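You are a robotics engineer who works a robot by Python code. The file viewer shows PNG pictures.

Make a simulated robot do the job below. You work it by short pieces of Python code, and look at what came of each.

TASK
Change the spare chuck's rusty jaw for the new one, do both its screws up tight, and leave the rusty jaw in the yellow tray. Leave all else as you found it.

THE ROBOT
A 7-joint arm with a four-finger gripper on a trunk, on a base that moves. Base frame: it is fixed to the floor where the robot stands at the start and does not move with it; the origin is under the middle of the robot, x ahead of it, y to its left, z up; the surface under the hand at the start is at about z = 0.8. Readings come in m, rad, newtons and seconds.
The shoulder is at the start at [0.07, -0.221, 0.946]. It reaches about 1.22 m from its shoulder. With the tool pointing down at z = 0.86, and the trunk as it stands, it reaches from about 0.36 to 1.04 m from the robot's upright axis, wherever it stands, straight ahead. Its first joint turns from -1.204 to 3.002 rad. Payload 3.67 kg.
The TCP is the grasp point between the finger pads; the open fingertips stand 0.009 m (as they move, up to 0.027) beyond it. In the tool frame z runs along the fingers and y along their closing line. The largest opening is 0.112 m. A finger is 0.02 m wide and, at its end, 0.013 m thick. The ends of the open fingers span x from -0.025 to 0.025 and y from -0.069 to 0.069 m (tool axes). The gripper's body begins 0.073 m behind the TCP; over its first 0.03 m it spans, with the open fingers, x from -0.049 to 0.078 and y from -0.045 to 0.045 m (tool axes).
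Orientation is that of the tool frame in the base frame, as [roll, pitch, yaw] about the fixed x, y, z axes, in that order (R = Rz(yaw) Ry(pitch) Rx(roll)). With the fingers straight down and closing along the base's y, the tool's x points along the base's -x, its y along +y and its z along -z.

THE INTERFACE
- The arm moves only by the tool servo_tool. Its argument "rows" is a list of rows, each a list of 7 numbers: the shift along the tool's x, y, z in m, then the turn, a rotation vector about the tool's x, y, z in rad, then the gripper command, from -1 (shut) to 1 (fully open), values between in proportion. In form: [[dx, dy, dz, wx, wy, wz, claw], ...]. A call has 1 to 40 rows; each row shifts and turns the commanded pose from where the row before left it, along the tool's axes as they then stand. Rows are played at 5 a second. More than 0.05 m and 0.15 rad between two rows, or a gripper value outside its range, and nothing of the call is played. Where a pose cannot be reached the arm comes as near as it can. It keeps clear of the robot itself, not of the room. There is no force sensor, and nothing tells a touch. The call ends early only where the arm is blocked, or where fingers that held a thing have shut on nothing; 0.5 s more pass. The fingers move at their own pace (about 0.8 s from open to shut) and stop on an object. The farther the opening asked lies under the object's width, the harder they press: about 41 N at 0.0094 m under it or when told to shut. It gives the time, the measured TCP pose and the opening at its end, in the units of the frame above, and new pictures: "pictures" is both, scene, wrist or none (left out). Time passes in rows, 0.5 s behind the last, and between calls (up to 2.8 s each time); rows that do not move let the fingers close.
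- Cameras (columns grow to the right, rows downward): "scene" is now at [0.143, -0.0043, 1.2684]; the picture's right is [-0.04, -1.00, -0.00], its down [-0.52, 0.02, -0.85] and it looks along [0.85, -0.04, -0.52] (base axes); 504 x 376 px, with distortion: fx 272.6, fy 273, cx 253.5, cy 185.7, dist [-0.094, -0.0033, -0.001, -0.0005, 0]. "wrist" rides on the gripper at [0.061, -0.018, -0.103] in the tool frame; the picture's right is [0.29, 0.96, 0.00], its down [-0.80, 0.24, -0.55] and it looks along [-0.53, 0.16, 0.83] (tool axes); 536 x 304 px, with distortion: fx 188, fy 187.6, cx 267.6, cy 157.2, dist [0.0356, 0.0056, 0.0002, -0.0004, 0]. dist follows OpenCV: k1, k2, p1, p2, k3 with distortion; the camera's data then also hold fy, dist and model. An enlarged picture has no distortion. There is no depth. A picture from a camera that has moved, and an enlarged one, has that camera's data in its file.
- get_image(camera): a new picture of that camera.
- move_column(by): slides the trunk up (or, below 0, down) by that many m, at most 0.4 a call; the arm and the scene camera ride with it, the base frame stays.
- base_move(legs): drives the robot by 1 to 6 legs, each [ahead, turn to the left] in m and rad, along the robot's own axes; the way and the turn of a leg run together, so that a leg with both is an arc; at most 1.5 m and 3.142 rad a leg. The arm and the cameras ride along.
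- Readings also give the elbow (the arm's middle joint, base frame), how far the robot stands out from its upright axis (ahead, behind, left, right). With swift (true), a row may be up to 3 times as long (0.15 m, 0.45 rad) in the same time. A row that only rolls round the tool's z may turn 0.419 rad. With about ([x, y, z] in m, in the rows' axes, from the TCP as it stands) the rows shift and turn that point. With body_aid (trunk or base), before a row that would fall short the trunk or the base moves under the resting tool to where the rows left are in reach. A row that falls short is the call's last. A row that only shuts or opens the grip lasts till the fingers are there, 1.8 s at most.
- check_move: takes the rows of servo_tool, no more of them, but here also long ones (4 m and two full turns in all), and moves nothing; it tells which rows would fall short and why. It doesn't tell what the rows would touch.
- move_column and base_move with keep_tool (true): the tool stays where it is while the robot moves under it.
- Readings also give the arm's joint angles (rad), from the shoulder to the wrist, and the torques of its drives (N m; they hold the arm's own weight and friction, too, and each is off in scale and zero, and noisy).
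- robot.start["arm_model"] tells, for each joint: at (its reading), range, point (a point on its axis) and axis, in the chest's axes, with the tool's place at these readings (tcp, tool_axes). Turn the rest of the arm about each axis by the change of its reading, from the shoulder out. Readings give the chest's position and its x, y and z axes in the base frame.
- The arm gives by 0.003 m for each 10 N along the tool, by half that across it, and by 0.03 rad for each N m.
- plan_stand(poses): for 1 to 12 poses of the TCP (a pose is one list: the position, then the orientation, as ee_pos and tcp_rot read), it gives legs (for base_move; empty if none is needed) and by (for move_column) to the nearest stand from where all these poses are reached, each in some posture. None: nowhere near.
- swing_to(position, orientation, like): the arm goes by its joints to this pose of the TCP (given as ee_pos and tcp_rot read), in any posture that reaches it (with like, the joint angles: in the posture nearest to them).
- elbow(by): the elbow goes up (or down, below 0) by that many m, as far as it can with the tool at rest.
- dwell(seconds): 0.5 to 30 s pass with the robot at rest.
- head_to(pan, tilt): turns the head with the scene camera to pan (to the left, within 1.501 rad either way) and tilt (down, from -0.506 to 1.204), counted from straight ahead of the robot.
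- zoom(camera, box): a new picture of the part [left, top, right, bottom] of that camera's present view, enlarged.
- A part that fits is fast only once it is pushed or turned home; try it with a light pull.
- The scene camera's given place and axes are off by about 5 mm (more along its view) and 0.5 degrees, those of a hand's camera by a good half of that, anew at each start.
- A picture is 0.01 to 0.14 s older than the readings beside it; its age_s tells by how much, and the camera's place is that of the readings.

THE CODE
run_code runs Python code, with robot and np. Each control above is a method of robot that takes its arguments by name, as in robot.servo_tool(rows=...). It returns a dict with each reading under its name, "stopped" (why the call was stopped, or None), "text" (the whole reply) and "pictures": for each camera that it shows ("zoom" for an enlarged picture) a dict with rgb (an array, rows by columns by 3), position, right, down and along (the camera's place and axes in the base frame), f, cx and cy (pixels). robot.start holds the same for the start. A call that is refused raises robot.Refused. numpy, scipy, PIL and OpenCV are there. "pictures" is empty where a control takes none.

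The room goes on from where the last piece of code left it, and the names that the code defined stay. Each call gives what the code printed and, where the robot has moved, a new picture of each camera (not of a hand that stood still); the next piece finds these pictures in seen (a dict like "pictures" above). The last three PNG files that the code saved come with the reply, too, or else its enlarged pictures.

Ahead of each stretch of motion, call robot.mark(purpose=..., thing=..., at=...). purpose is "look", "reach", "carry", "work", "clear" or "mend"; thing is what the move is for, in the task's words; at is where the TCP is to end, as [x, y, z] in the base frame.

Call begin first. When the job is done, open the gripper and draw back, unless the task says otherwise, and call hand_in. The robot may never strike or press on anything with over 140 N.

Request:
begin()

```text
The code runs in /workdir/runs/start0.
clock: 0.0
ee_pos: [0.6868, -0.2587, 1.1511]
tcp_rot: [-3.142, 0.001, 3.141]
finger_gap: 0.1119
joint angles: [2.937, 0.061, -0.005, 1.593, -0.059, -1.342, -0.003]
joint torques: [29.96, -4.26, 0.81, -16.65, -0.09, -0.11, 0.19]
elbow: [0.2099, -0.2559, 1.4471]
trunk travel left (down, up): [-0.394, 0.446]
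robot x, y, heading: [0.0028, 0.0015, 0.0]
stands out: [0.736, 0.28, 0.3, 0.336]
chest position: [-0.0001, -0.0003, 0.946]
chest axes: [[1.0, 0.0, -0.0001], [0.0, 1.0, 0.0003], [0.0001, -0.0003, 1.0]]
head pan, tilt: [-0.044, 0.548]
at 0 s; pictures: scene, wrist
```

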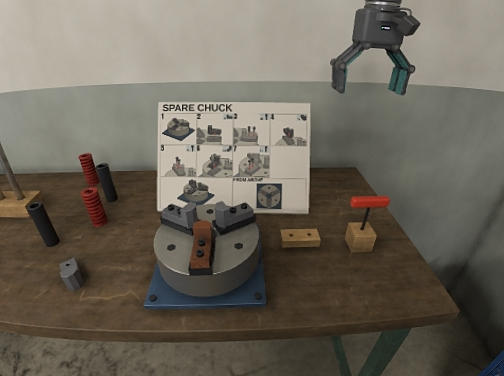

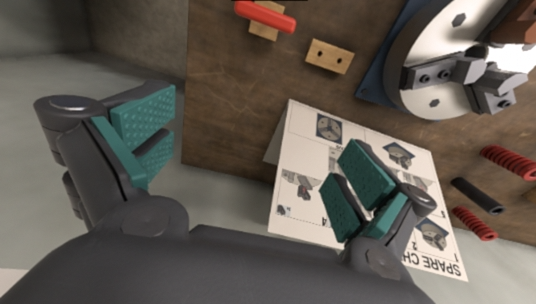

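```python
import numpy as np, cv2
from PIL import Image
print(robot.start.keys())
print(robot.start['text'])
print(robot.start['arm_model'])
def save(p,name,s=1):
    im=Image.fromarray(np.asarray(p['rgb']).astype(np.uint8))
    if s!=1: im=im.resize((int(im.width*s),int(im.height*s)),Image.LANCZOS)
    im.save(name)
z=robot.zoom(camera='scene',box=[150,95,320,220])
print(z['pictures'].keys(), {k:(v if k!='rgb' else v.shape) for k,v in z['pictures']['zoom'].items()})
z=robot.zoom(camera='scene',box=[135,190,285,315])
```

```text
dict_keys(['stopped', 'text', 'clock', 'ee_pos', 'tcp_rot', 'finger_gap', 'joint angles', 'joint torques', 'elbow', 'trunk travel left (down, up)', 'robot x, y, heading', 'stands out', 'chest position', 'chest axes', 'head pan, tilt', 'pictures', 'arm_model'])
clock: 0.0
ee_pos: [0.6868, -0.2587, 1.1511]
tcp_rot: [-3.142, 0.001, 3.141]
finger_gap: 0.1119
joint angles: [2.937, 0.061, -0.005, 1.593, -0.059, -1.342, -0.003]
joint torques: [29.96, -4.26, 0.81, -16.65, -0.09, -0.11, 0.19]
elbow: [0.2099, -0.2559, 1.4471]
trunk travel left (down, up): [-0.394, 0.446]
robot x, y, heading: [0.0028, 0.0015, 0.0]
stands out: [0.736, 0.28, 0.3, 0.336]
chest position: [-0.0001, -0.0003, 0.946]
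chest axes: [[1.0, 0.0, -0.0001], [0.0, 1.0, 0.0003], [0.0001, -0.0003, 1.0]]
head pan, tilt: [-0.044, 0.548]
{'at': [2.93687, 0.06091, -0.00541, 1.59401, -0.06021, -1.34251, -0.00419], 'range': [[-1.15192, 2.96706], [-0.40143, 2.56563], [-2.56563, 2.56563], [0.03491, 2.51327], [-2.86234, 2.86234], [-2.00713, 2.00713], [-3.00197, 3.00197]], 'point': [[0.0699, -0.1359, 0.0001], [0.0699, -0.2212, 0.0002], [0.1015, -0.2306, 0.1526], [0.2111, -0.2529, 0.5009], [0.369, -0.2558, 0.5018], [0.6869, -0.2571, 0.4279], [0.6869, -0.2571, 0.3729]], 'axis': [[0.0, -1.0, 0.0003], [0.9791, -0.0001, -0.2032], [0.2028, -0.0606, 0.9773], [0.0177, 0.9981, 0.0582], [0.9741, -0.0041, -0.2262], [-0.0041, -1.0, 0.0003], [0.0001, -0.0003, -1.0]], 'slides': [False, False, False, False, False, False, False], 'tcp': [0.687, -0.2572, 0.2064], 'tool_axes': [[-1.0, -0.0001, -0.0001], [-0.0001, 1.0, -0.0003], [0.0001, -0.0003, -1.0]]}
dict_keys(['zoom']) {'position': array([ 0.143 , -0.0043,  1.2684]), 'right': array([-4.290e-02, -9.991e-01, -3.000e-04]), 'down': array([-0.52  ,  0.0226, -0.8539]), 'along': array([ 0.8531, -0.0365, -0.5205]), 'f': 791.3, 'cx': 307.7, 'cy': 272.1, 'age_s': 0.045, 'rgb': (376, 504, 3)}
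at 0 s; pictures: 002_zoom.png, 003_zoom.png
```

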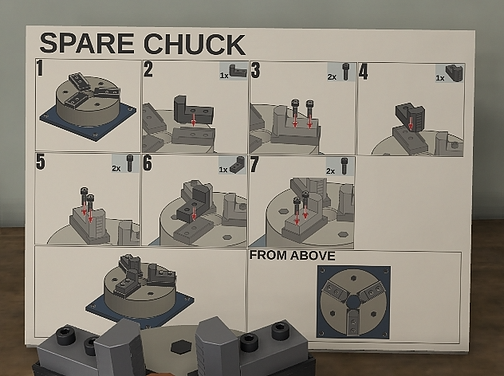

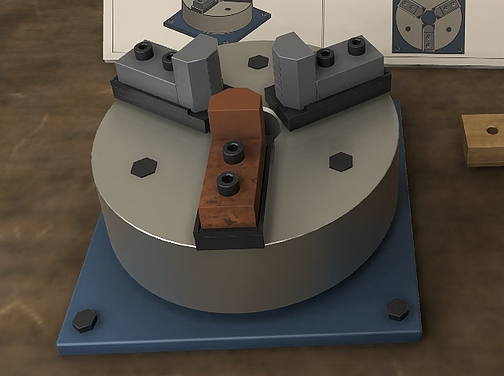

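```python
def zm(box,name,cam='scene',s=2):
    z=robot.zoom(camera=cam,box=box)['pictures']['zoom']
    save(z,name,s); return z
a=zm([155,110,240,180],'a.png');b=zm([230,110,315,180],'b.png');c=zm([160,170,300,215],'c.png')
```

```text
at 0 s; pictures: a.png, b.png, c.png
```

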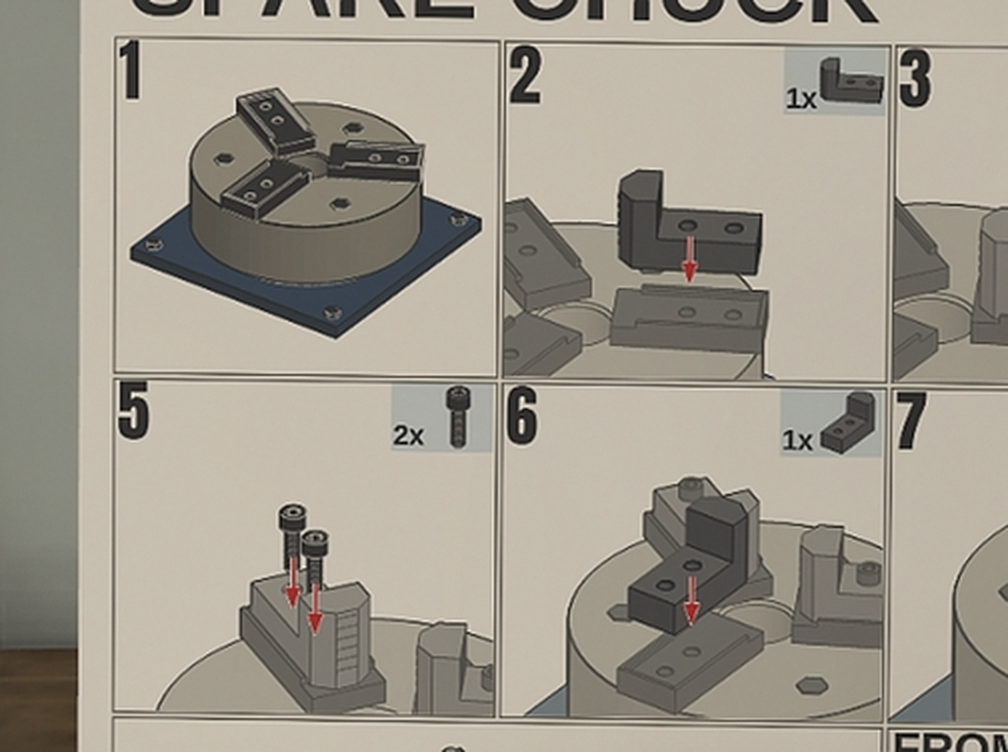

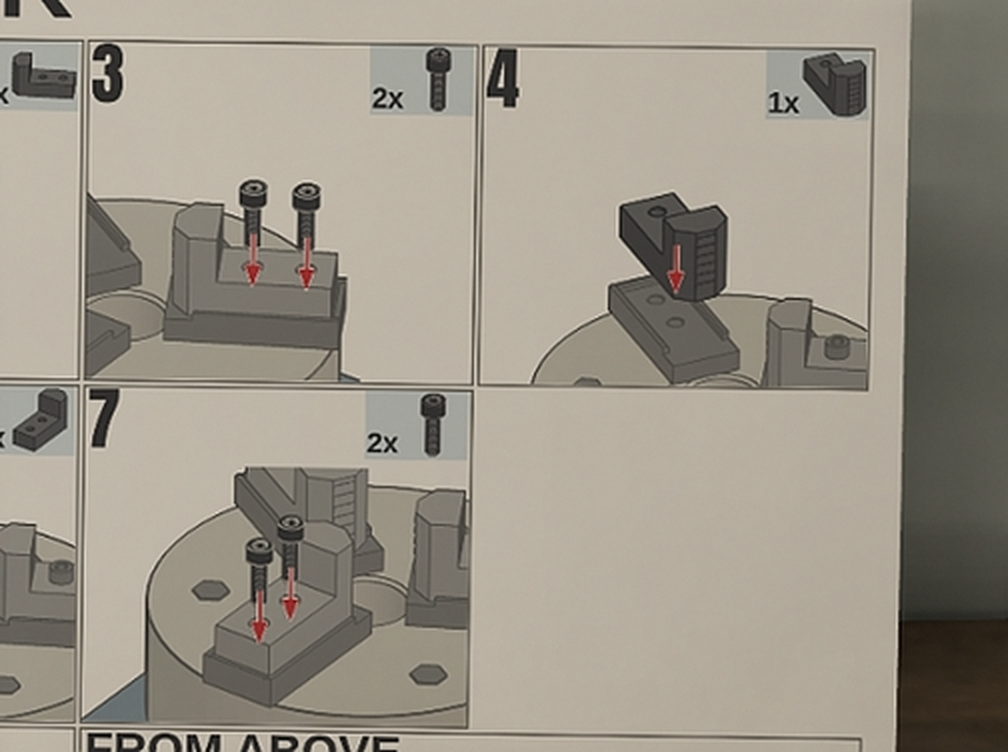

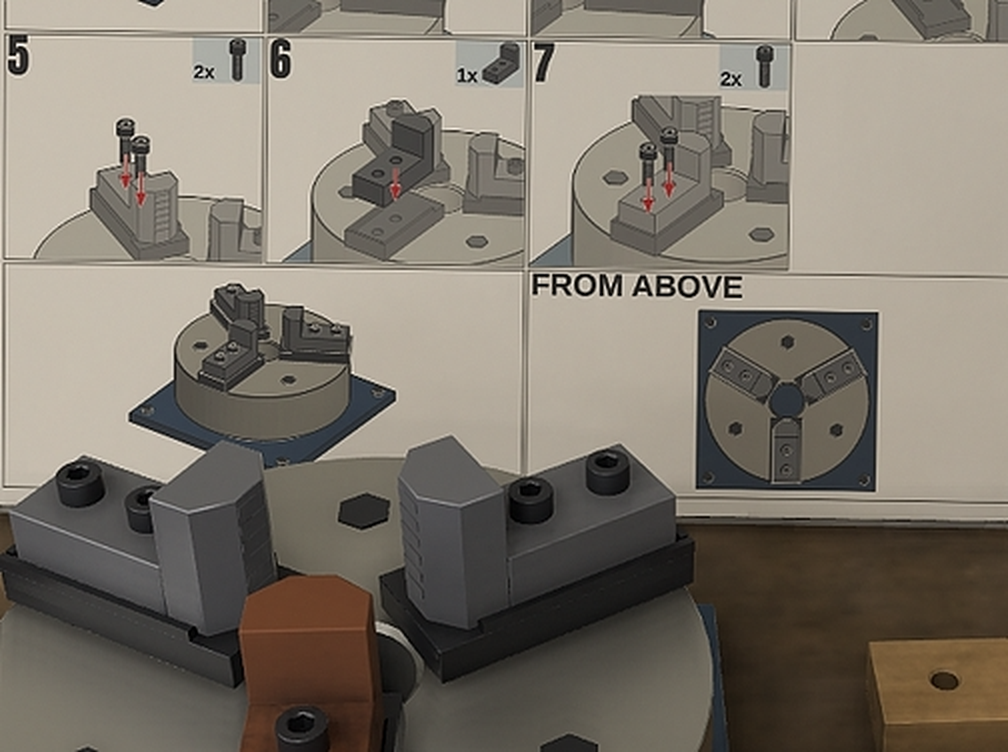

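```python
zk=zm([325,185,410,260],'a.png');zb=zm([265,210,335,262],'b.png');zj=zm([35,245,105,300],'c.png')
```

```text
at 0 s; pictures: a.png, b.png, c.png
```

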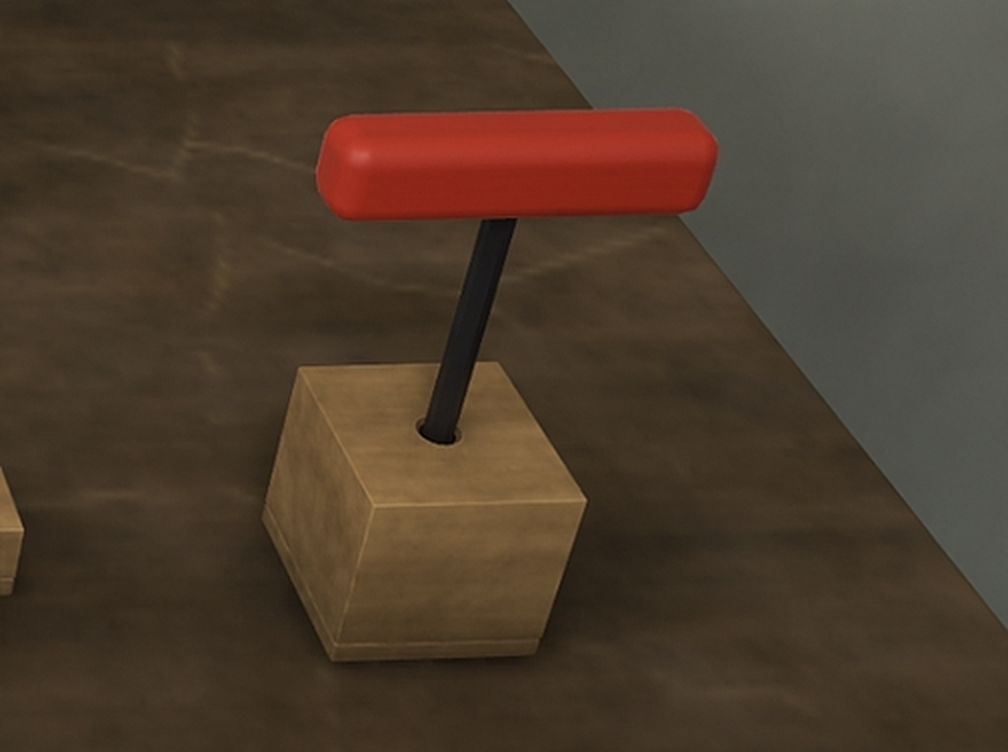

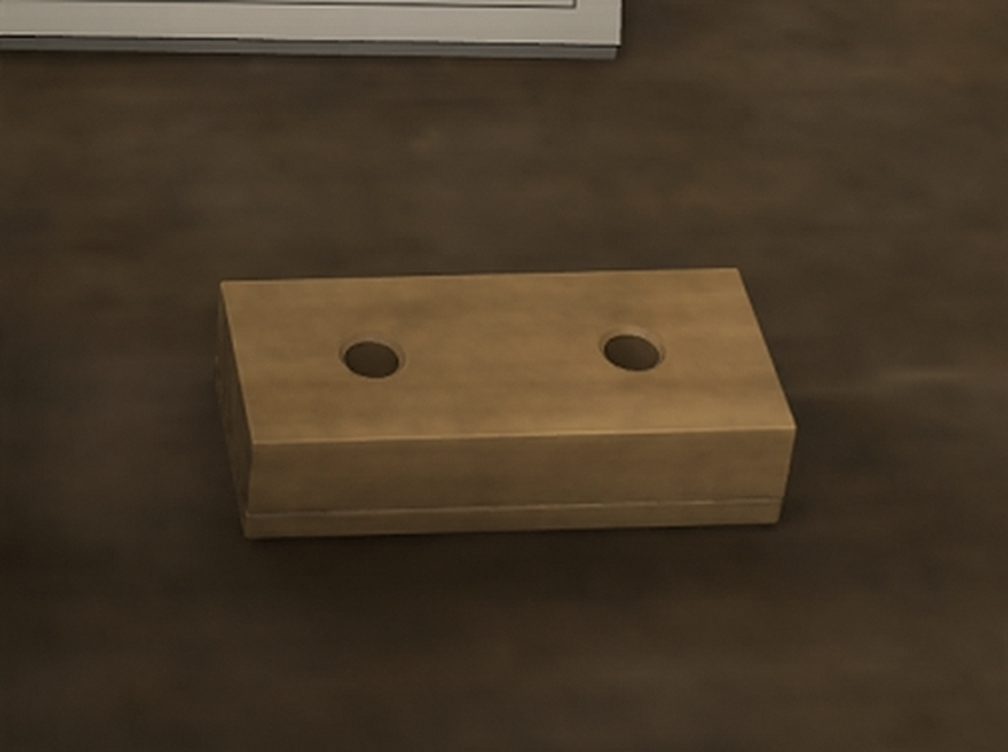

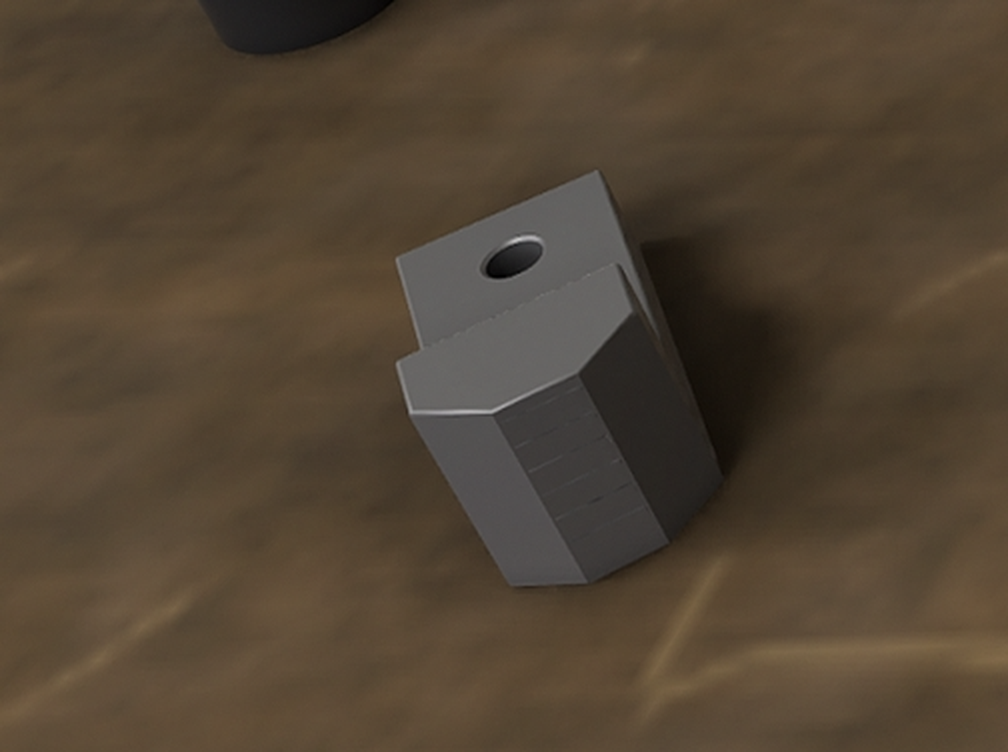

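```python
S0=robot.start['pictures']['scene'];W0=robot.start['pictures']['wrist']
print({k:v for k,v in S0.items() if k!='rgb'});print({k:v for k,v in W0.items() if k!='rgb'})
zc0=zm([165,212,245,282],'a.png')
wc0=zm([440,0,536,72],'b.png','wrist')
wk0=zm([225,0,365,80],'c.png','wrist')
for p in (zc0,wc0,wk0): print({k:v for k,v in p.items() if k!='rgb'}, p['rgb'].shape)
```

```text
{'position': array([ 0.143 , -0.0043,  1.2684]), 'right': array([-4.290e-02, -9.991e-01, -3.000e-04]), 'down': array([-0.52  ,  0.0226, -0.8539]), 'along': array([ 0.8531, -0.0365, -0.5205]), 'f': 272.6, 'cx': 253.5, 'cy': 185.7, 'fy': 273.0, 'dist': array([-0.094 , -0.0033, -0.001 , -0.0005,  0.    ]), 'model': 'radial', 'age_s': 0.045}
{'position': array([ 0.6258, -0.2764,  1.2547]), 'right': array([-2.875e-01,  9.578e-01,  1.000e-04]), 'down': array([0.7975, 0.2392, 0.5539]), 'along': array([ 0.5304,  0.1593, -0.8326]), 'f': 188.0, 'cx': 267.6, 'cy': 157.2, 'fy': 187.6, 'dist': array([ 0.0356,  0.0056,  0.0002, -0.0004,  0.    ]), 'model': 'radial', 'age_s': 0.049}
{'position': array([ 0.143 , -0.0043,  1.2684]), 'right': array([-4.290e-02, -9.991e-01, -3.000e-04]), 'down': array([-0.52  ,  0.0226, -0.8539]), 'along': array([ 0.8531, -0.0365, -0.5205]), 'f': 1422.0, 'cx': 510.4, 'cy': -137.4, 'age_s': 0.045} (376, 504, 3)
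{'position': array([ 0.6258, -0.2764,  1.2547]), 'right': array([-2.875e-01,  9.578e-01,  1.000e-04]), 'down': array([0.7975, 0.2392, 0.5539]), 'along': array([ 0.5304,  0.1593, -0.8326]), 'f': 820.2, 'cx': -626.6, 'cy': 649.4, 'age_s': 0.049} (306, 536, 3)
{'position': array([ 0.6258, -0.2764,  1.2547]), 'right': array([-2.875e-01,  9.578e-01,  1.000e-04]), 'down': array([0.7975, 0.2392, 0.5539]), 'along': array([ 0.5304,  0.1593, -0.8326]), 'f': 729.3, 'cx': 163.8, 'cy': 594.8, 'age_s': 0.049} (306, 536, 3)
at 0 s; pictures: a.png, b.png, c.png
```

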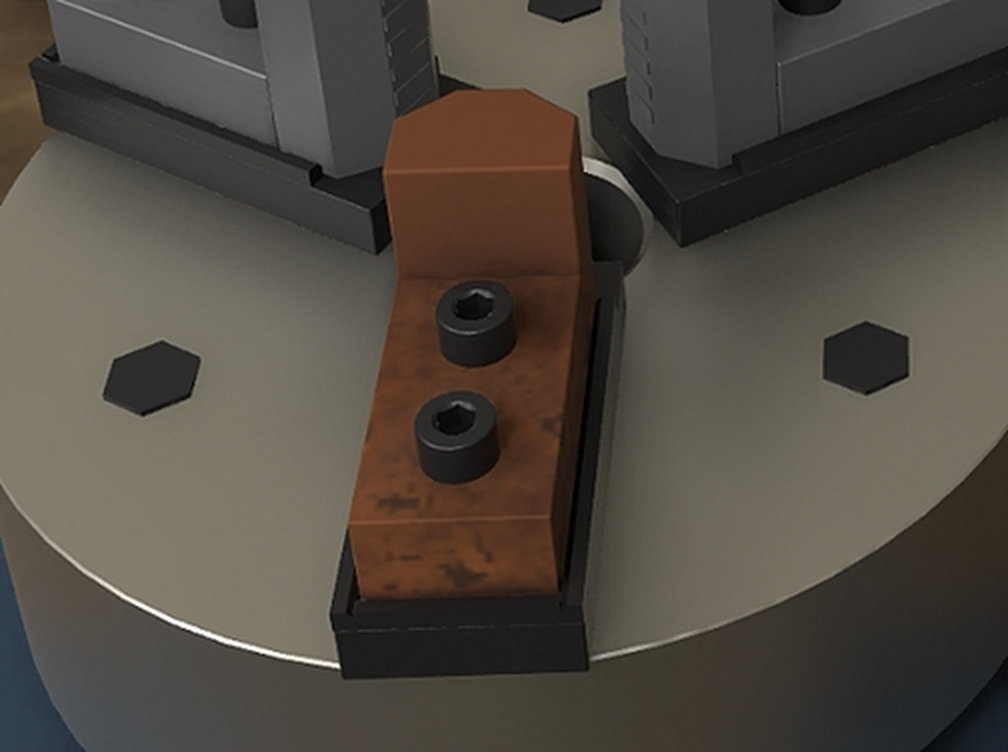

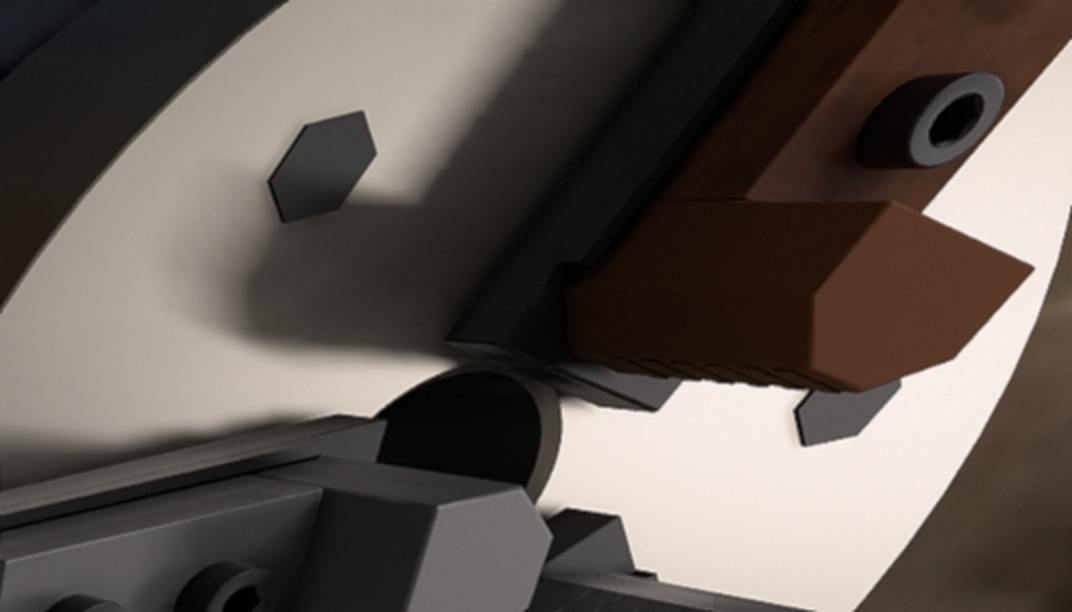

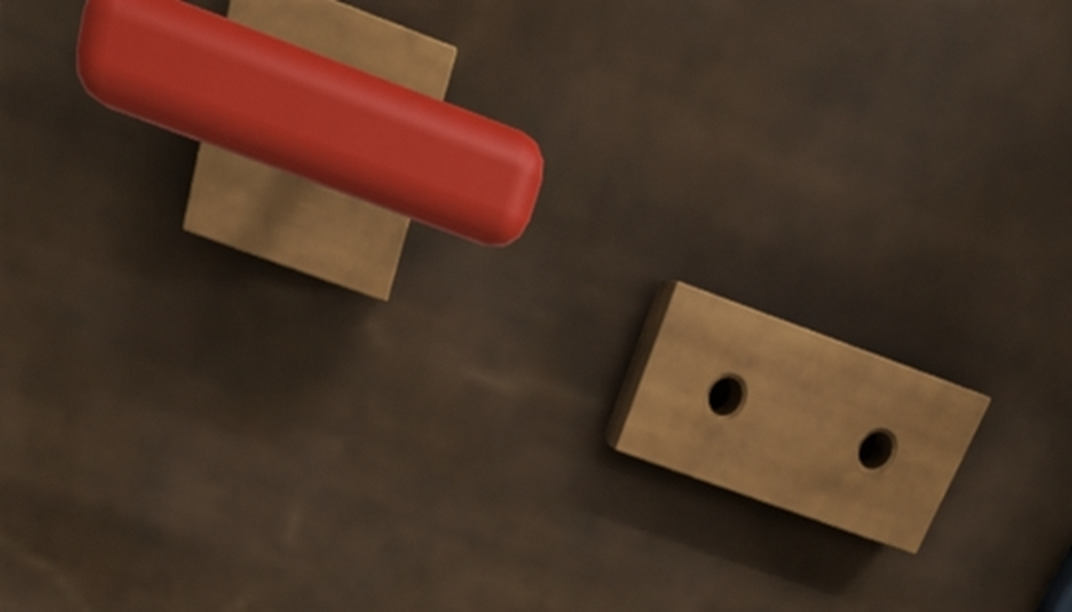

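```python
robot.mark(purpose='look',thing='yellow tray',at=[0.6868,-0.2587,1.1511])
r=robot.head_to(pan=0.6,tilt=0.6)
print(r['text'])
S1=r['pictures']['scene'];save(S1,'a.png',2)
```

```text
clock: 1.4
ee_pos: [0.6868, -0.2587, 1.1511]
tcp_rot: [-3.142, 0.001, 3.141]
finger_gap: 0.1119
joint angles: [2.937, 0.061, -0.005, 1.593, -0.059, -1.342, -0.003]
joint torques: [29.49, -5.21, 1.56, -15.94, -0.07, -0.1, 0.26]
elbow: [0.2099, -0.2559, 1.4471]
trunk travel left (down, up): [-0.394, 0.446]
robot x, y, heading: [0.0028, 0.0015, 0.0]
stands out: [0.736, 0.28, 0.3, 0.336]
chest position: [-0.0001, -0.0003, 0.946]
chest axes: [[1.0, 0.0, -0.0001], [0.0, 1.0, 0.0003], [0.0001, -0.0003, 1.0]]
head pan, tilt: [0.599, 0.599]
at 1 s; pictures: scene, wrist, a.png
```

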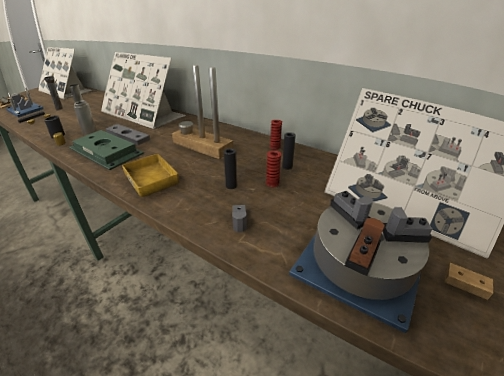

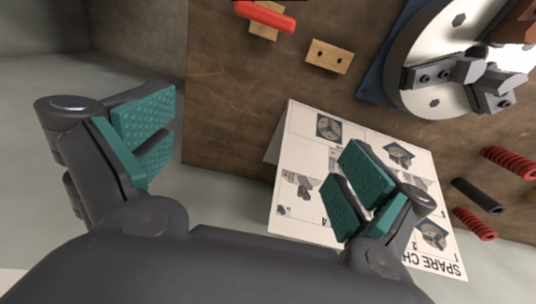

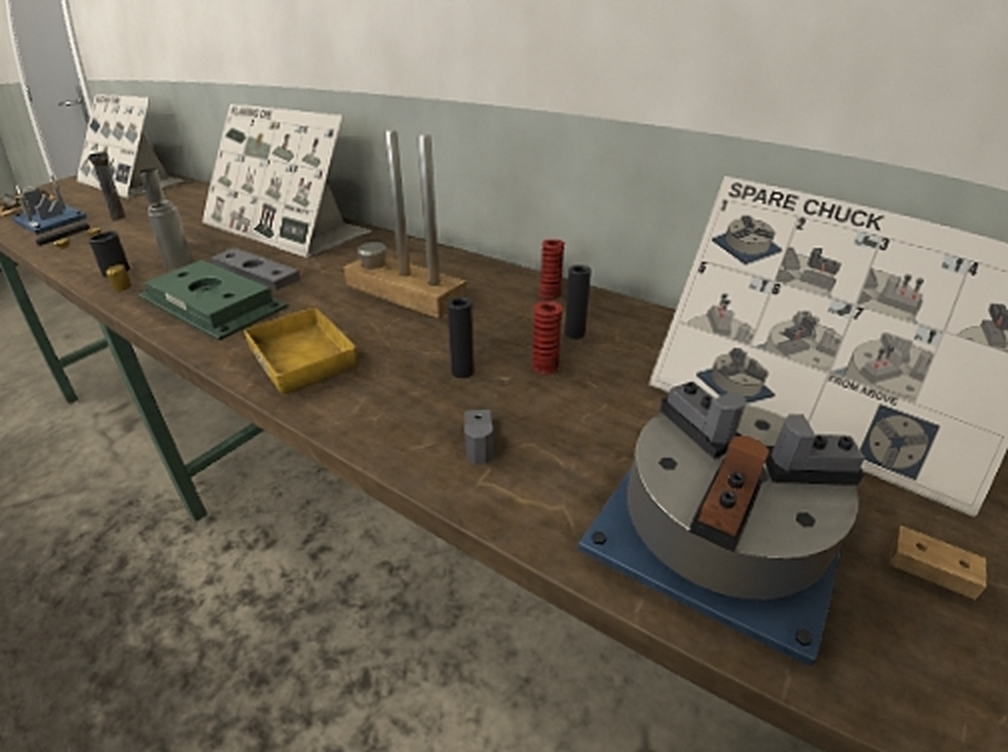

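```python
from scipy.spatial.transform import Rotation as Rot
def ray(p,u,v,s=1):
    # (u,v) in the picture scaled by s
    u=(u+0.5)/s-0.5; v=(v+0.5)/s-0.5
    K=np.array([[p['f'],0,p['cx']],[0,p.get('fy',p['f']),p['cy']],[0,0,1.]])
    d=np.array(p['dist']) if 'dist' in p else np.zeros(5)
    xy=cv2.undistortPointsIter(np.array([[[u,v]]],float),K,d,None,None,(3,100,1e-10))[0,0]
    r=xy[0]*np.array(p['right'])+xy[1]*np.array(p['down'])+np.array(p['along'])
    return np.array(p['position'],float),r/np.linalg.norm(r)
def onz(p,u,v,z,s=1):
    o,r=ray(p,u,v,s); return o+r*(z-o[2])/r[2]
def proj(p,X,s=1):
    X=np.atleast_2d(X)-np.array(p['position'])
    c=np.stack([X@np.array(p['right']),X@np.array(p['down']),X@np.array(p['along'])],1)
    K=np.array([[p['f'],0,p['cx']],[0,p.get('fy',p['f']),p['cy']],[0,0,1.]])
    d=np.array(p['dist']) if 'dist' in p else np.zeros(5)
    uv=cv2.projectPoints(c,np.zeros(3),np.zeros(3),K,d)[0][:,0]
    return (uv+0.5)*s-0.5
def tri(*rs):
    A=np.zeros((3,3));b=np.zeros(3)
    for o,r in rs:
        M=np.eye(3)-np.outer(r,r);A+=M;b+=M@o
    X=np.linalg.solve(A,b)
    return X,[float(np.linalg.norm(np.cross(X-o,r))) for o,r in rs]
np.set_printoptions(precision=4,suppress=True)
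print({k:v for k,v in S1.items() if k!='rgb'})
zt1=zm([110,145,190,205],'a.png');zj1=zm([205,190,275,245],'b.png');zc1=zm([325,210,410,278],'c.png')
print('inner screw',tri(ray(zc0,476,304,2),ray(wc0,956,119,2)))
print('hex',tri(ray(zc0,866,356,2),ray(wc0,323,166,2)))
print('hole L',tri(ray(zb,372,356,2),ray(wk0,878,449,2)))
print('hole R',tri(ray(zb,632,349,2),ray(wk0,728,395,2)))
print('block corner',tri(ray(zb,222,282,2),ray(wk0,916,552,2)),tri(ray(zb,252,443,2),ray(wk0,990,399,2)))
print('key block corner',tri(ray(zk,300,368,2),ray(wk0,387,300,2)),tri(ray(zk,498,363,2),ray(wk0,183,230,2)),tri(ray(zk,374,506,2),ray(wk0,457,47,2)))
```

```text
{'position': array([0.1256, 0.0512, 1.2637]), 'right': array([ 0.564 , -0.8258, -0.0003]), 'down': array([-0.4656, -0.3177, -0.826 ]), 'along': array([ 0.682 ,  0.466 , -0.5637]), 'f': 272.6, 'cx': 253.5, 'cy': 185.7, 'fy': 273.0, 'dist': array([-0.094 , -0.0033, -0.001 , -0.0005,  0.    ]), 'model': 'radial', 'age_s': 0.045}
inner screw (array([0.5115, 0.0708, 0.9256]), [0.004459708135841111, 0.004459708135841063])
hex (array([0.5372, 0.0049, 0.8868]), [0.004063200045334091, 0.004063200045334101])
hole L (array([ 0.634 , -0.1193,  0.8252]), [0.0035763664285943194, 0.0035763664285943814])
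hole R (array([ 0.6337, -0.1634,  0.8259]), [0.0031125012722030623, 0.003112501272203118])
block corner (array([ 0.6539, -0.0964,  0.8249]), [0.003913143667754794, 0.003913143667754878]) (array([ 0.615 , -0.0963,  0.8238]), [0.0036649345558950365, 0.0036649345558951688])
key block corner (array([ 0.6378, -0.2568,  0.8552]), [0.0020573146422426646, 0.0020573146422425996]) (array([ 0.6379, -0.3062,  0.8552]), [0.0015892829725573032, 0.001589282972557414]) (array([ 0.5888, -0.257 ,  0.8545]), [0.0018311428223034916, 0.0018311428223033918])
at 1 s; pictures: a.png, b.png, c.png
```

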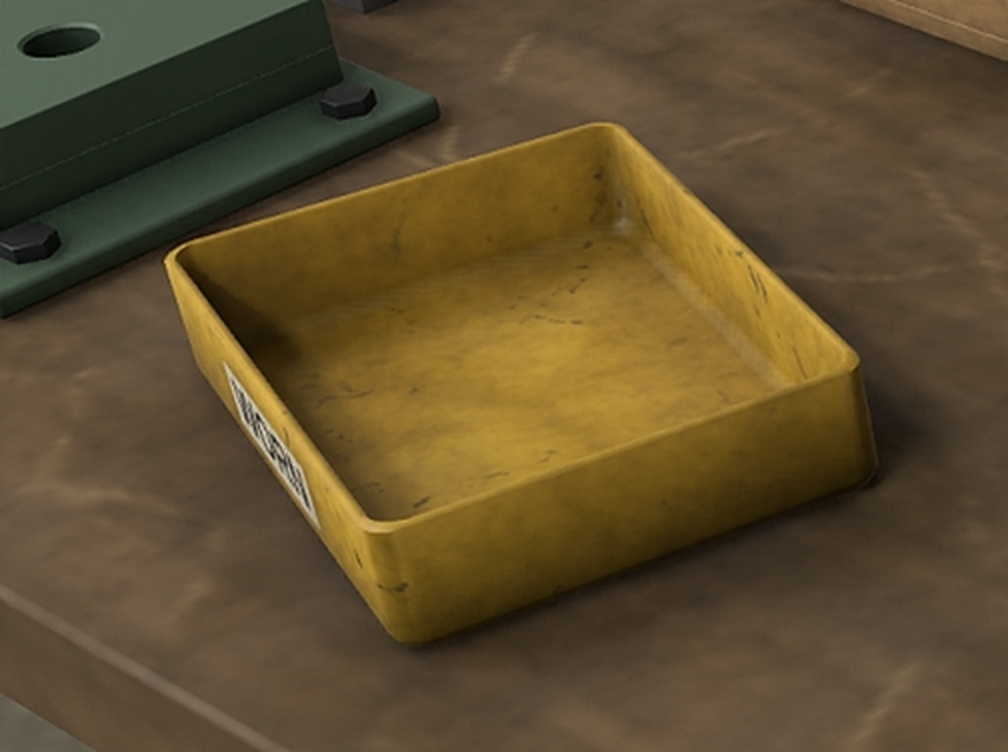

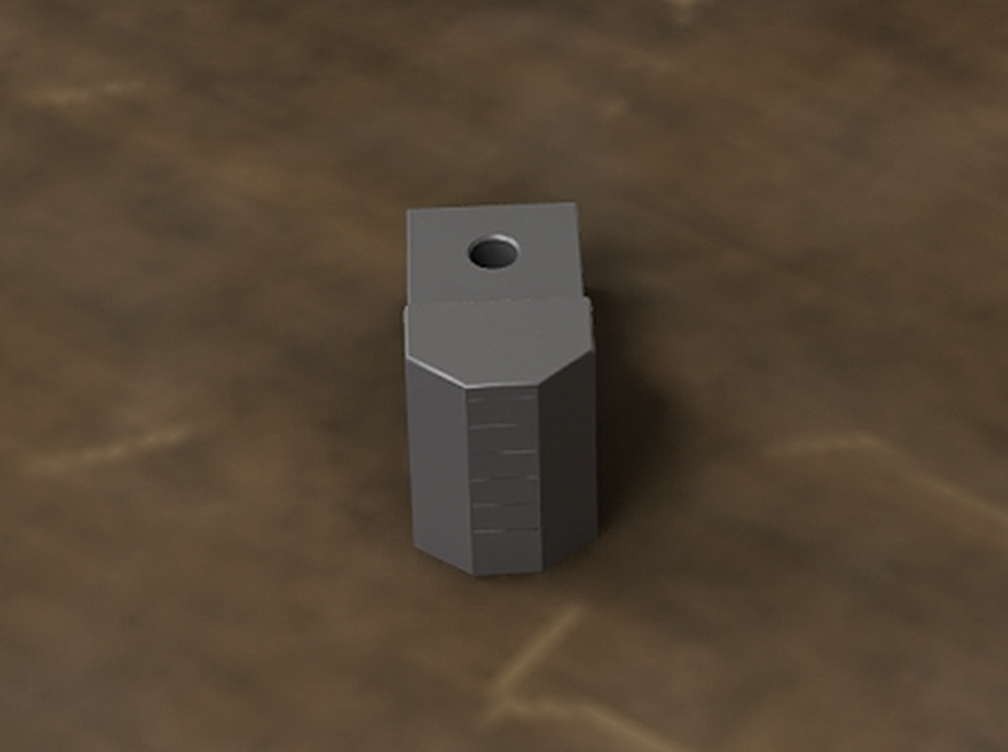

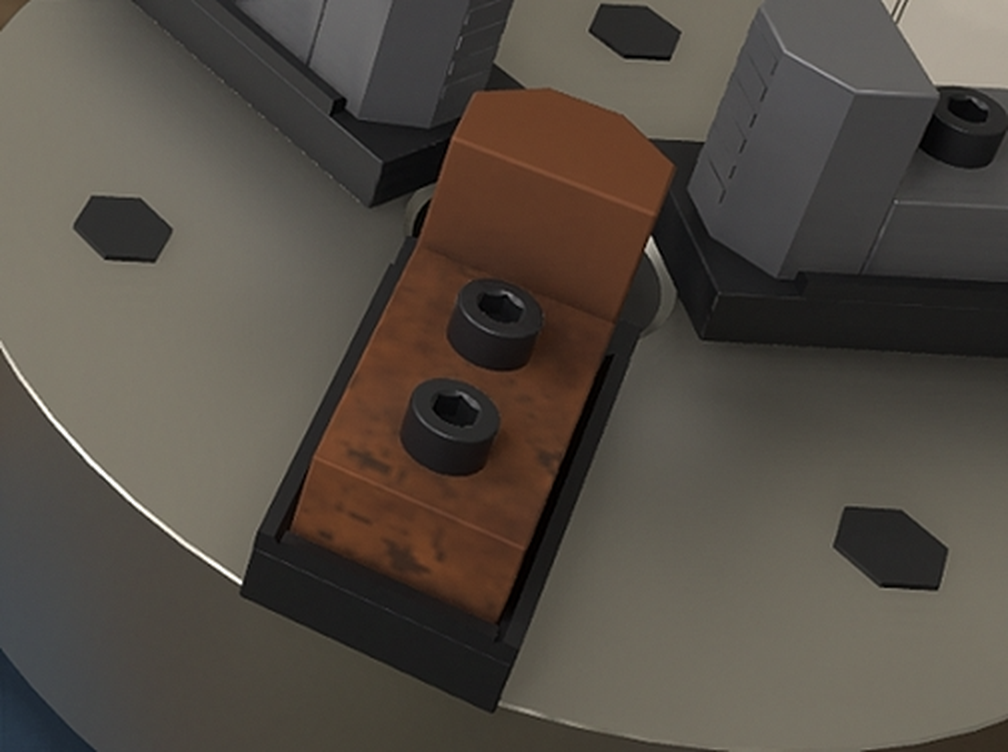

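```python
for n,(u,v) in dict(bl=(410,646),br=(875,478)).items(): print('tray base',n,onz(zt1,u,v,0.80,2))
for zz in (0.83,0.835,0.84):
  print(zz,[onz(zt1,u,v,zz,2) for u,v in [(372,530),(860,362),(612,122),(165,255)]])
print('new jaw bottom',[onz(zj1,u,v,0.8,2) for u,v in [(414,546),(473,574),(542,571),(598,538)]])
for zz in (0.845,0.85,0.855): print(zz,[onz(zj1,u,v,zz,2) for u,v in [(407,356),(466,387),(539,384),(595,348),(404,306),(590,297)]])
for zz in (0.82,0.825): print(zz,[onz(zj1,u,v,zz,2) for u,v in [(407,210),(576,203),(494,251)]])
wf1=zm([70,65,210,200],'a.png','wrist');wf2=zm([300,125,450,250],'b.png','wrist')
```

```text
tray base bl [0.4565 0.6688 0.8   ]
tray base br [0.5686 0.6315 0.8   ]
0.83 [array([0.4587, 0.6744, 0.83  ]), array([0.5744, 0.6366, 0.83  ]), array([0.6248, 0.7926, 0.83  ]), array([0.5079, 0.8296, 0.83  ])]
0.835 [array([0.4548, 0.6672, 0.835 ]), array([0.5692, 0.6298, 0.835 ]), array([0.619 , 0.7841, 0.835 ]), array([0.5035, 0.8206, 0.835 ])]
0.84 [array([0.451 , 0.6601, 0.84  ]), array([0.564 , 0.6231, 0.84  ]), array([0.6132, 0.7755, 0.84  ]), array([0.4991, 0.8116, 0.84  ])]
new jaw bottom [array([0.5002, 0.3671, 0.8   ]), array([0.5005, 0.354 , 0.8   ]), array([0.508 , 0.3444, 0.8   ]), array([0.5205, 0.341 , 0.8   ])]
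0.845 [array([0.5003, 0.3663, 0.845 ]), array([0.4996, 0.353 , 0.845 ]), array([0.5072, 0.3432, 0.845 ]), array([0.5203, 0.3407, 0.845 ]), array([0.5105, 0.3749, 0.845 ]), array([0.5309, 0.3494, 0.845 ])]
0.85 [array([0.4958, 0.3625, 0.85  ]), array([0.4951, 0.3494, 0.85  ]), array([0.5027, 0.3397, 0.85  ]), array([0.5155, 0.3373, 0.85  ]), array([0.5059, 0.3711, 0.85  ]), array([0.5261, 0.3459, 0.85  ])]
0.855 [array([0.4913, 0.3587, 0.855 ]), array([0.4906, 0.3458, 0.855 ]), array([0.4981, 0.3362, 0.855 ]), array([0.5108, 0.3338, 0.855 ]), array([0.5013, 0.3672, 0.855 ]), array([0.5212, 0.3423, 0.855 ])]
0.82 [array([0.5565, 0.4114, 0.82  ]), array([0.5765, 0.3859, 0.82  ]), array([0.5559, 0.3901, 0.82  ])]
0.825 [array([0.5516, 0.4074, 0.825 ]), array([0.5714, 0.3821, 0.825 ]), array([0.5511, 0.3863, 0.825 ])]
at 1 s; pictures: a.png, b.png
```

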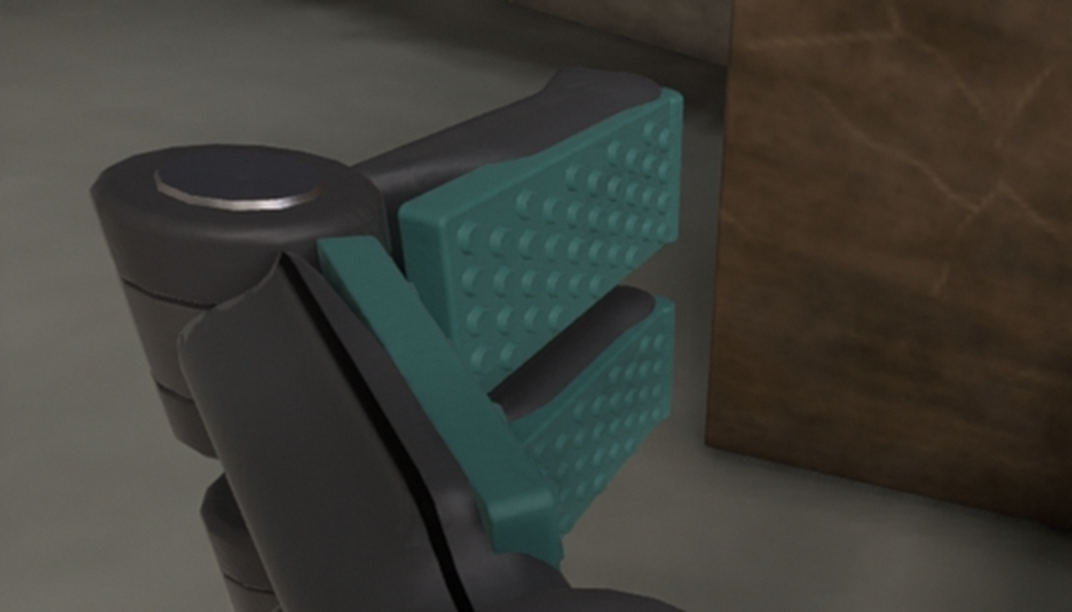

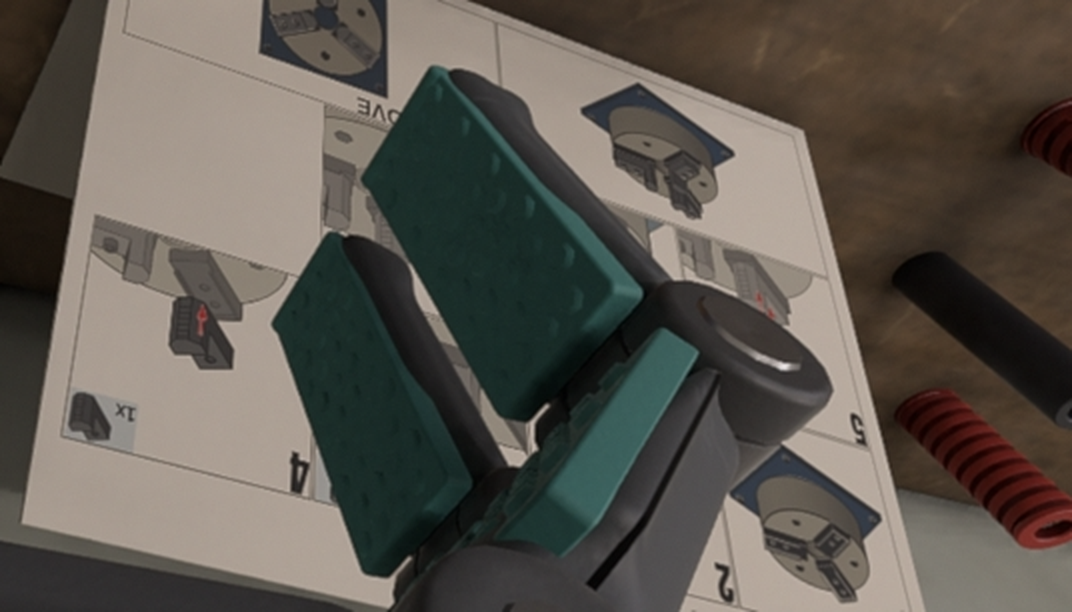

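```python
def pose(r):
    return np.array(r['ee_pos'],float),Rot.from_euler('xyz',r['tcp_rot']).as_matrix()
P0,R0=pose(robot.start)
print(repr(robot.start['ee_pos']),repr(robot.start['tcp_rot']),repr(robot.start['joint angles']), repr(W0['right'].tolist()))
def tool_ray(p,u,v,s,P,R):
    o,r=ray(p,u,v,s); return R.T@(o-P),R.T@r
def ont(p,u,v,s,P,R,ax,val):
    o,r=tool_ray(p,u,v,s,P,R); return o+r*(val-o[ax])/r[ax]
for uv in [(682,95),(678,238),(675,305),(670,415),(440,215)]: print(ont(wf1,*uv,2,P0,R0,1,-0.056))
for uv in [(432,68),(362,180),(328,236),(273,325),(612,292),(503,415),(447,487),(363,573)]: print(ont(wf2,*uv,2,P0,R0,1,0.056))
robot.mark(purpose='look',thing='spare chuck and key',at=P0.tolist())
r=robot.head_to(pan=0.0,tilt=0.55)
S2=r['pictures']['scene'];print({k:v for k,v in S2.items() if k!='rgb'})
zg=zm([330,0,460,110],'a.png')
zk2=zm([340,187,425,262],'b.png')
zs2=zm([172,215,256,278],'c.png')
```

```text
[0.6868, -0.2587, 1.1511] [-3.142, 0.001, 3.141] [2.937, 0.061, -0.005, 1.593, -0.059, -1.342, -0.003] [-0.2875, 0.9578, 0.0001]
[ 0.0251 -0.056  -0.0029]
[ 0.0073 -0.056  -0.0027]
[-0.0021 -0.056  -0.003 ]
[-0.0195 -0.056  -0.0036]
[ 0.0268 -0.056  -0.0452]
[0.0181 0.056  0.0135]
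[-0.0024  0.056   0.0138]
[-0.0138  0.056   0.0137]
[-0.0343  0.056   0.0138]
[ 0.0186  0.056  -0.0344]
[-0.0005  0.056  -0.0342]
[-0.0126  0.056  -0.0348]
[-0.0322  0.056  -0.0337]
{'position': array([ 0.143 , -0.0002,  1.2682]), 'right': array([ 0.0018, -1.    , -0.0003]), 'down': array([-0.5222, -0.0007, -0.8528]), 'along': array([ 0.8528,  0.0017, -0.5222]), 'f': 272.6, 'cx': 253.5, 'cy': 185.7, 'fy': 273.0, 'dist': array([-0.094 , -0.0033, -0.001 , -0.0005,  0.    ]), 'model': 'radial', 'age_s': 0.048}
at 3 s; pictures: scene, wrist, a.png, b.png, c.png
```

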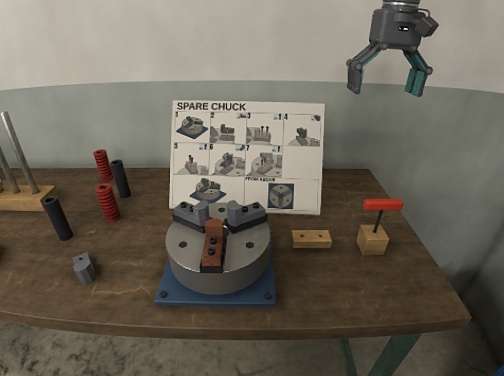

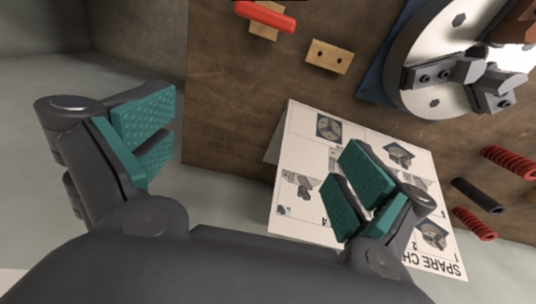

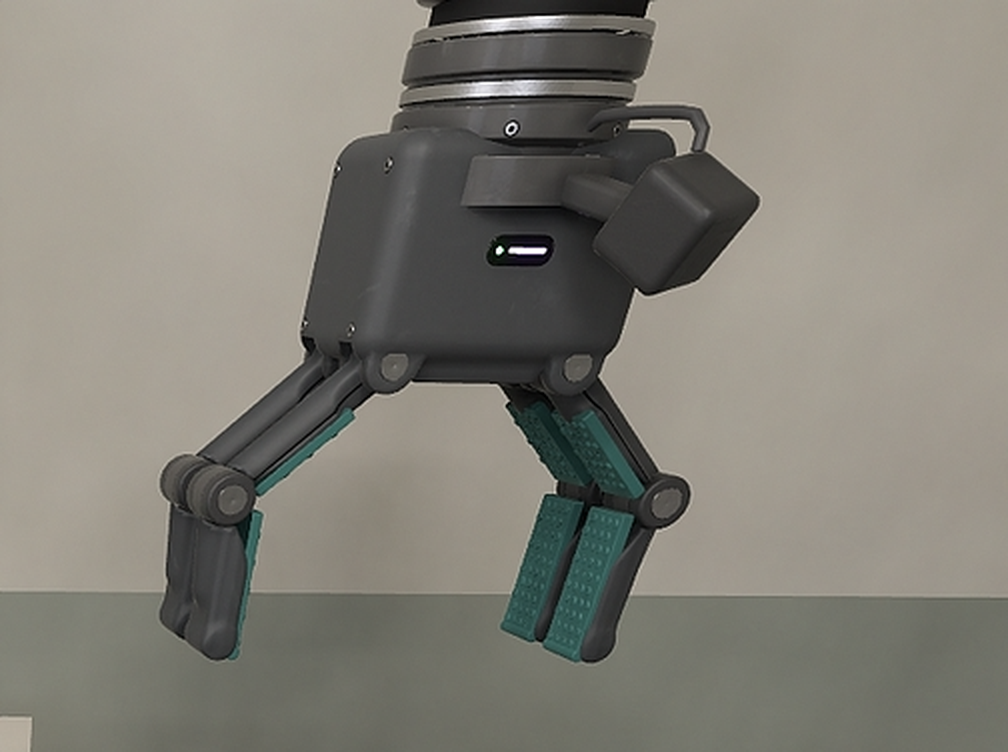

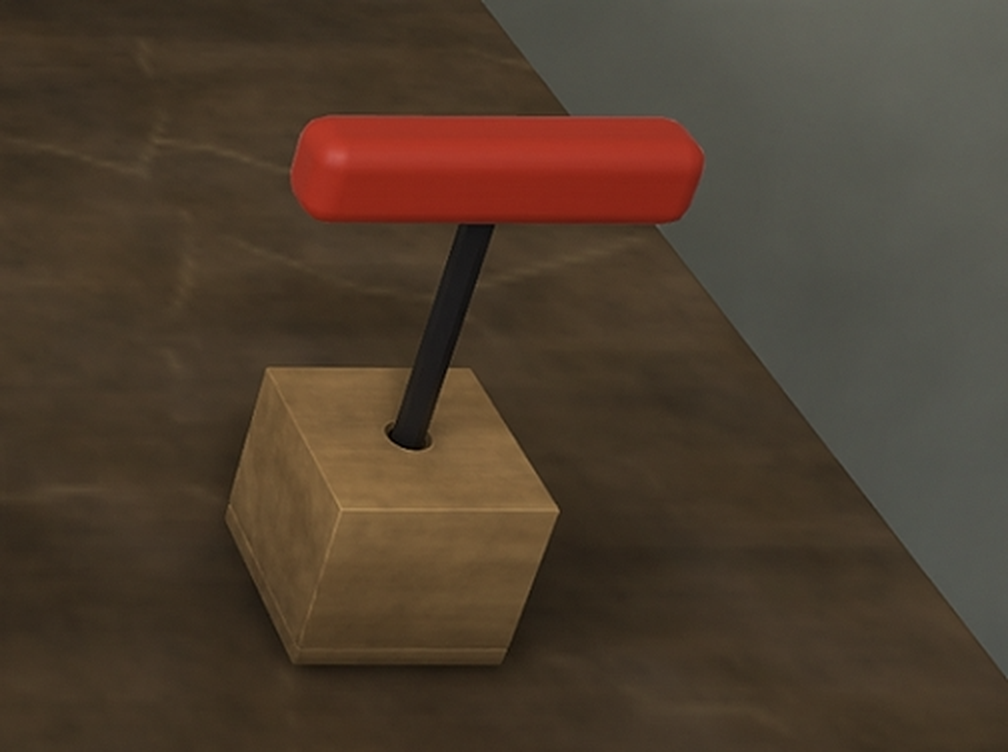

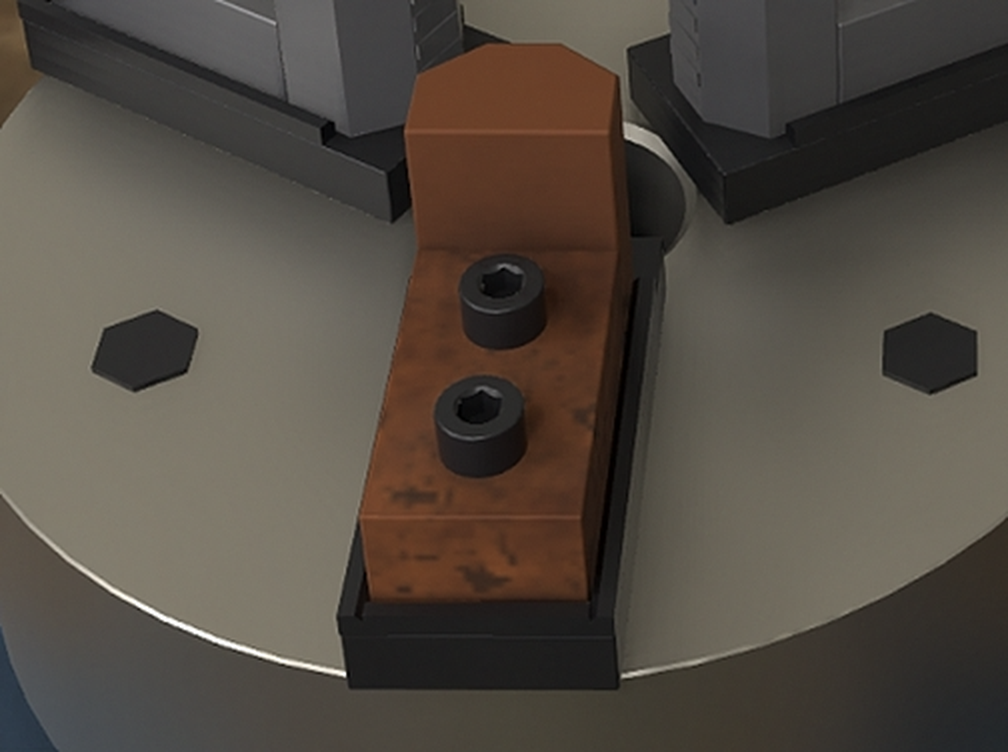

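```python
import time
def tiles(cam,nx,ny,box=None):
    W,H=(504,376) if cam=='scene' else (536,304)
    l,t,rr,b=box or (0,0,W,H); out=[]
    for j in range(ny):
        for i in range(nx):
            bx=[l+(rr-l)*i/nx,t+(b-t)*j/ny,l+(rr-l)*(i+1)/nx,t+(b-t)*(j+1)/ny]
            bx=[max(0,int(bx[0])-3),max(0,int(bx[1])-3),min(W,int(bx[2])+3),min(H,int(bx[3])+3)]
            out.append(robot.zoom(camera=cam,box=bx)['pictures']['zoom'])
    return out
V={}
t=time.time()
V['w0']=dict(cam='wrist',tiles=tiles('wrist',3,3,(170,0,536,250)),P=P0,R=R0)
V['s0']=dict(cam='scene',tiles=tiles('scene',5,3,(0,130,504,340)),P=P0,R=R0)
print(time.time()-t)
def campose(p):
    M=np.stack([p['right'],p['down'],p['along']],1); u,_,vt=np.linalg.svd(M)
    return np.array(p['position'],float),u@vt
def ortho(tl,C,M,z,xr,yr,res):
    xs=np.arange(xr[1],xr[0],-res);ys=np.arange(yr[1],yr[0],-res)
    X,Y=np.meshgrid(xs,ys,indexing='ij')
    c=(np.stack([X,Y,np.full_like(X,z)],-1)-C)@M
    ok=c[...,2]>0.01; a=c[...,0]/np.maximum(c[...,2],0.01);b=c[...,1]/np.maximum(c[...,2],0.01)
    acc=np.zeros(X.shape+(3,),np.float32);w=np.zeros(X.shape,np.float32)
    for p in tl:
        h,wd=p['rgb'].shape[:2]
        u=(a*p['f']+p['cx']).astype(np.float32);v=(b*p['f']+p['cy']).astype(np.float32)
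        ww=np.clip(np.minimum(np.minimum(u,wd-1-u),np.minimum(v,h-1-v)),0,20)*ok
        acc+=cv2.remap(p['rgb'].astype(np.float32),u,v,cv2.INTER_CUBIC)*ww[...,None];w+=ww
    return np.clip(acc/np.maximum(w,1e-6)[...,None],0,255),w>0,xs,ys
ims=[ortho(V[k]['tiles'],*campose(V[k]['tiles'][0]),0.8,(0.38,1.0),(-0.45,0.5),0.001)[0] for k in ('w0','s0')]
Image.fromarray(np.vstack(ims).astype(np.uint8)).save('a.png')
```

```text
11.267740488052368
at 3 s; pictures: a.png
```

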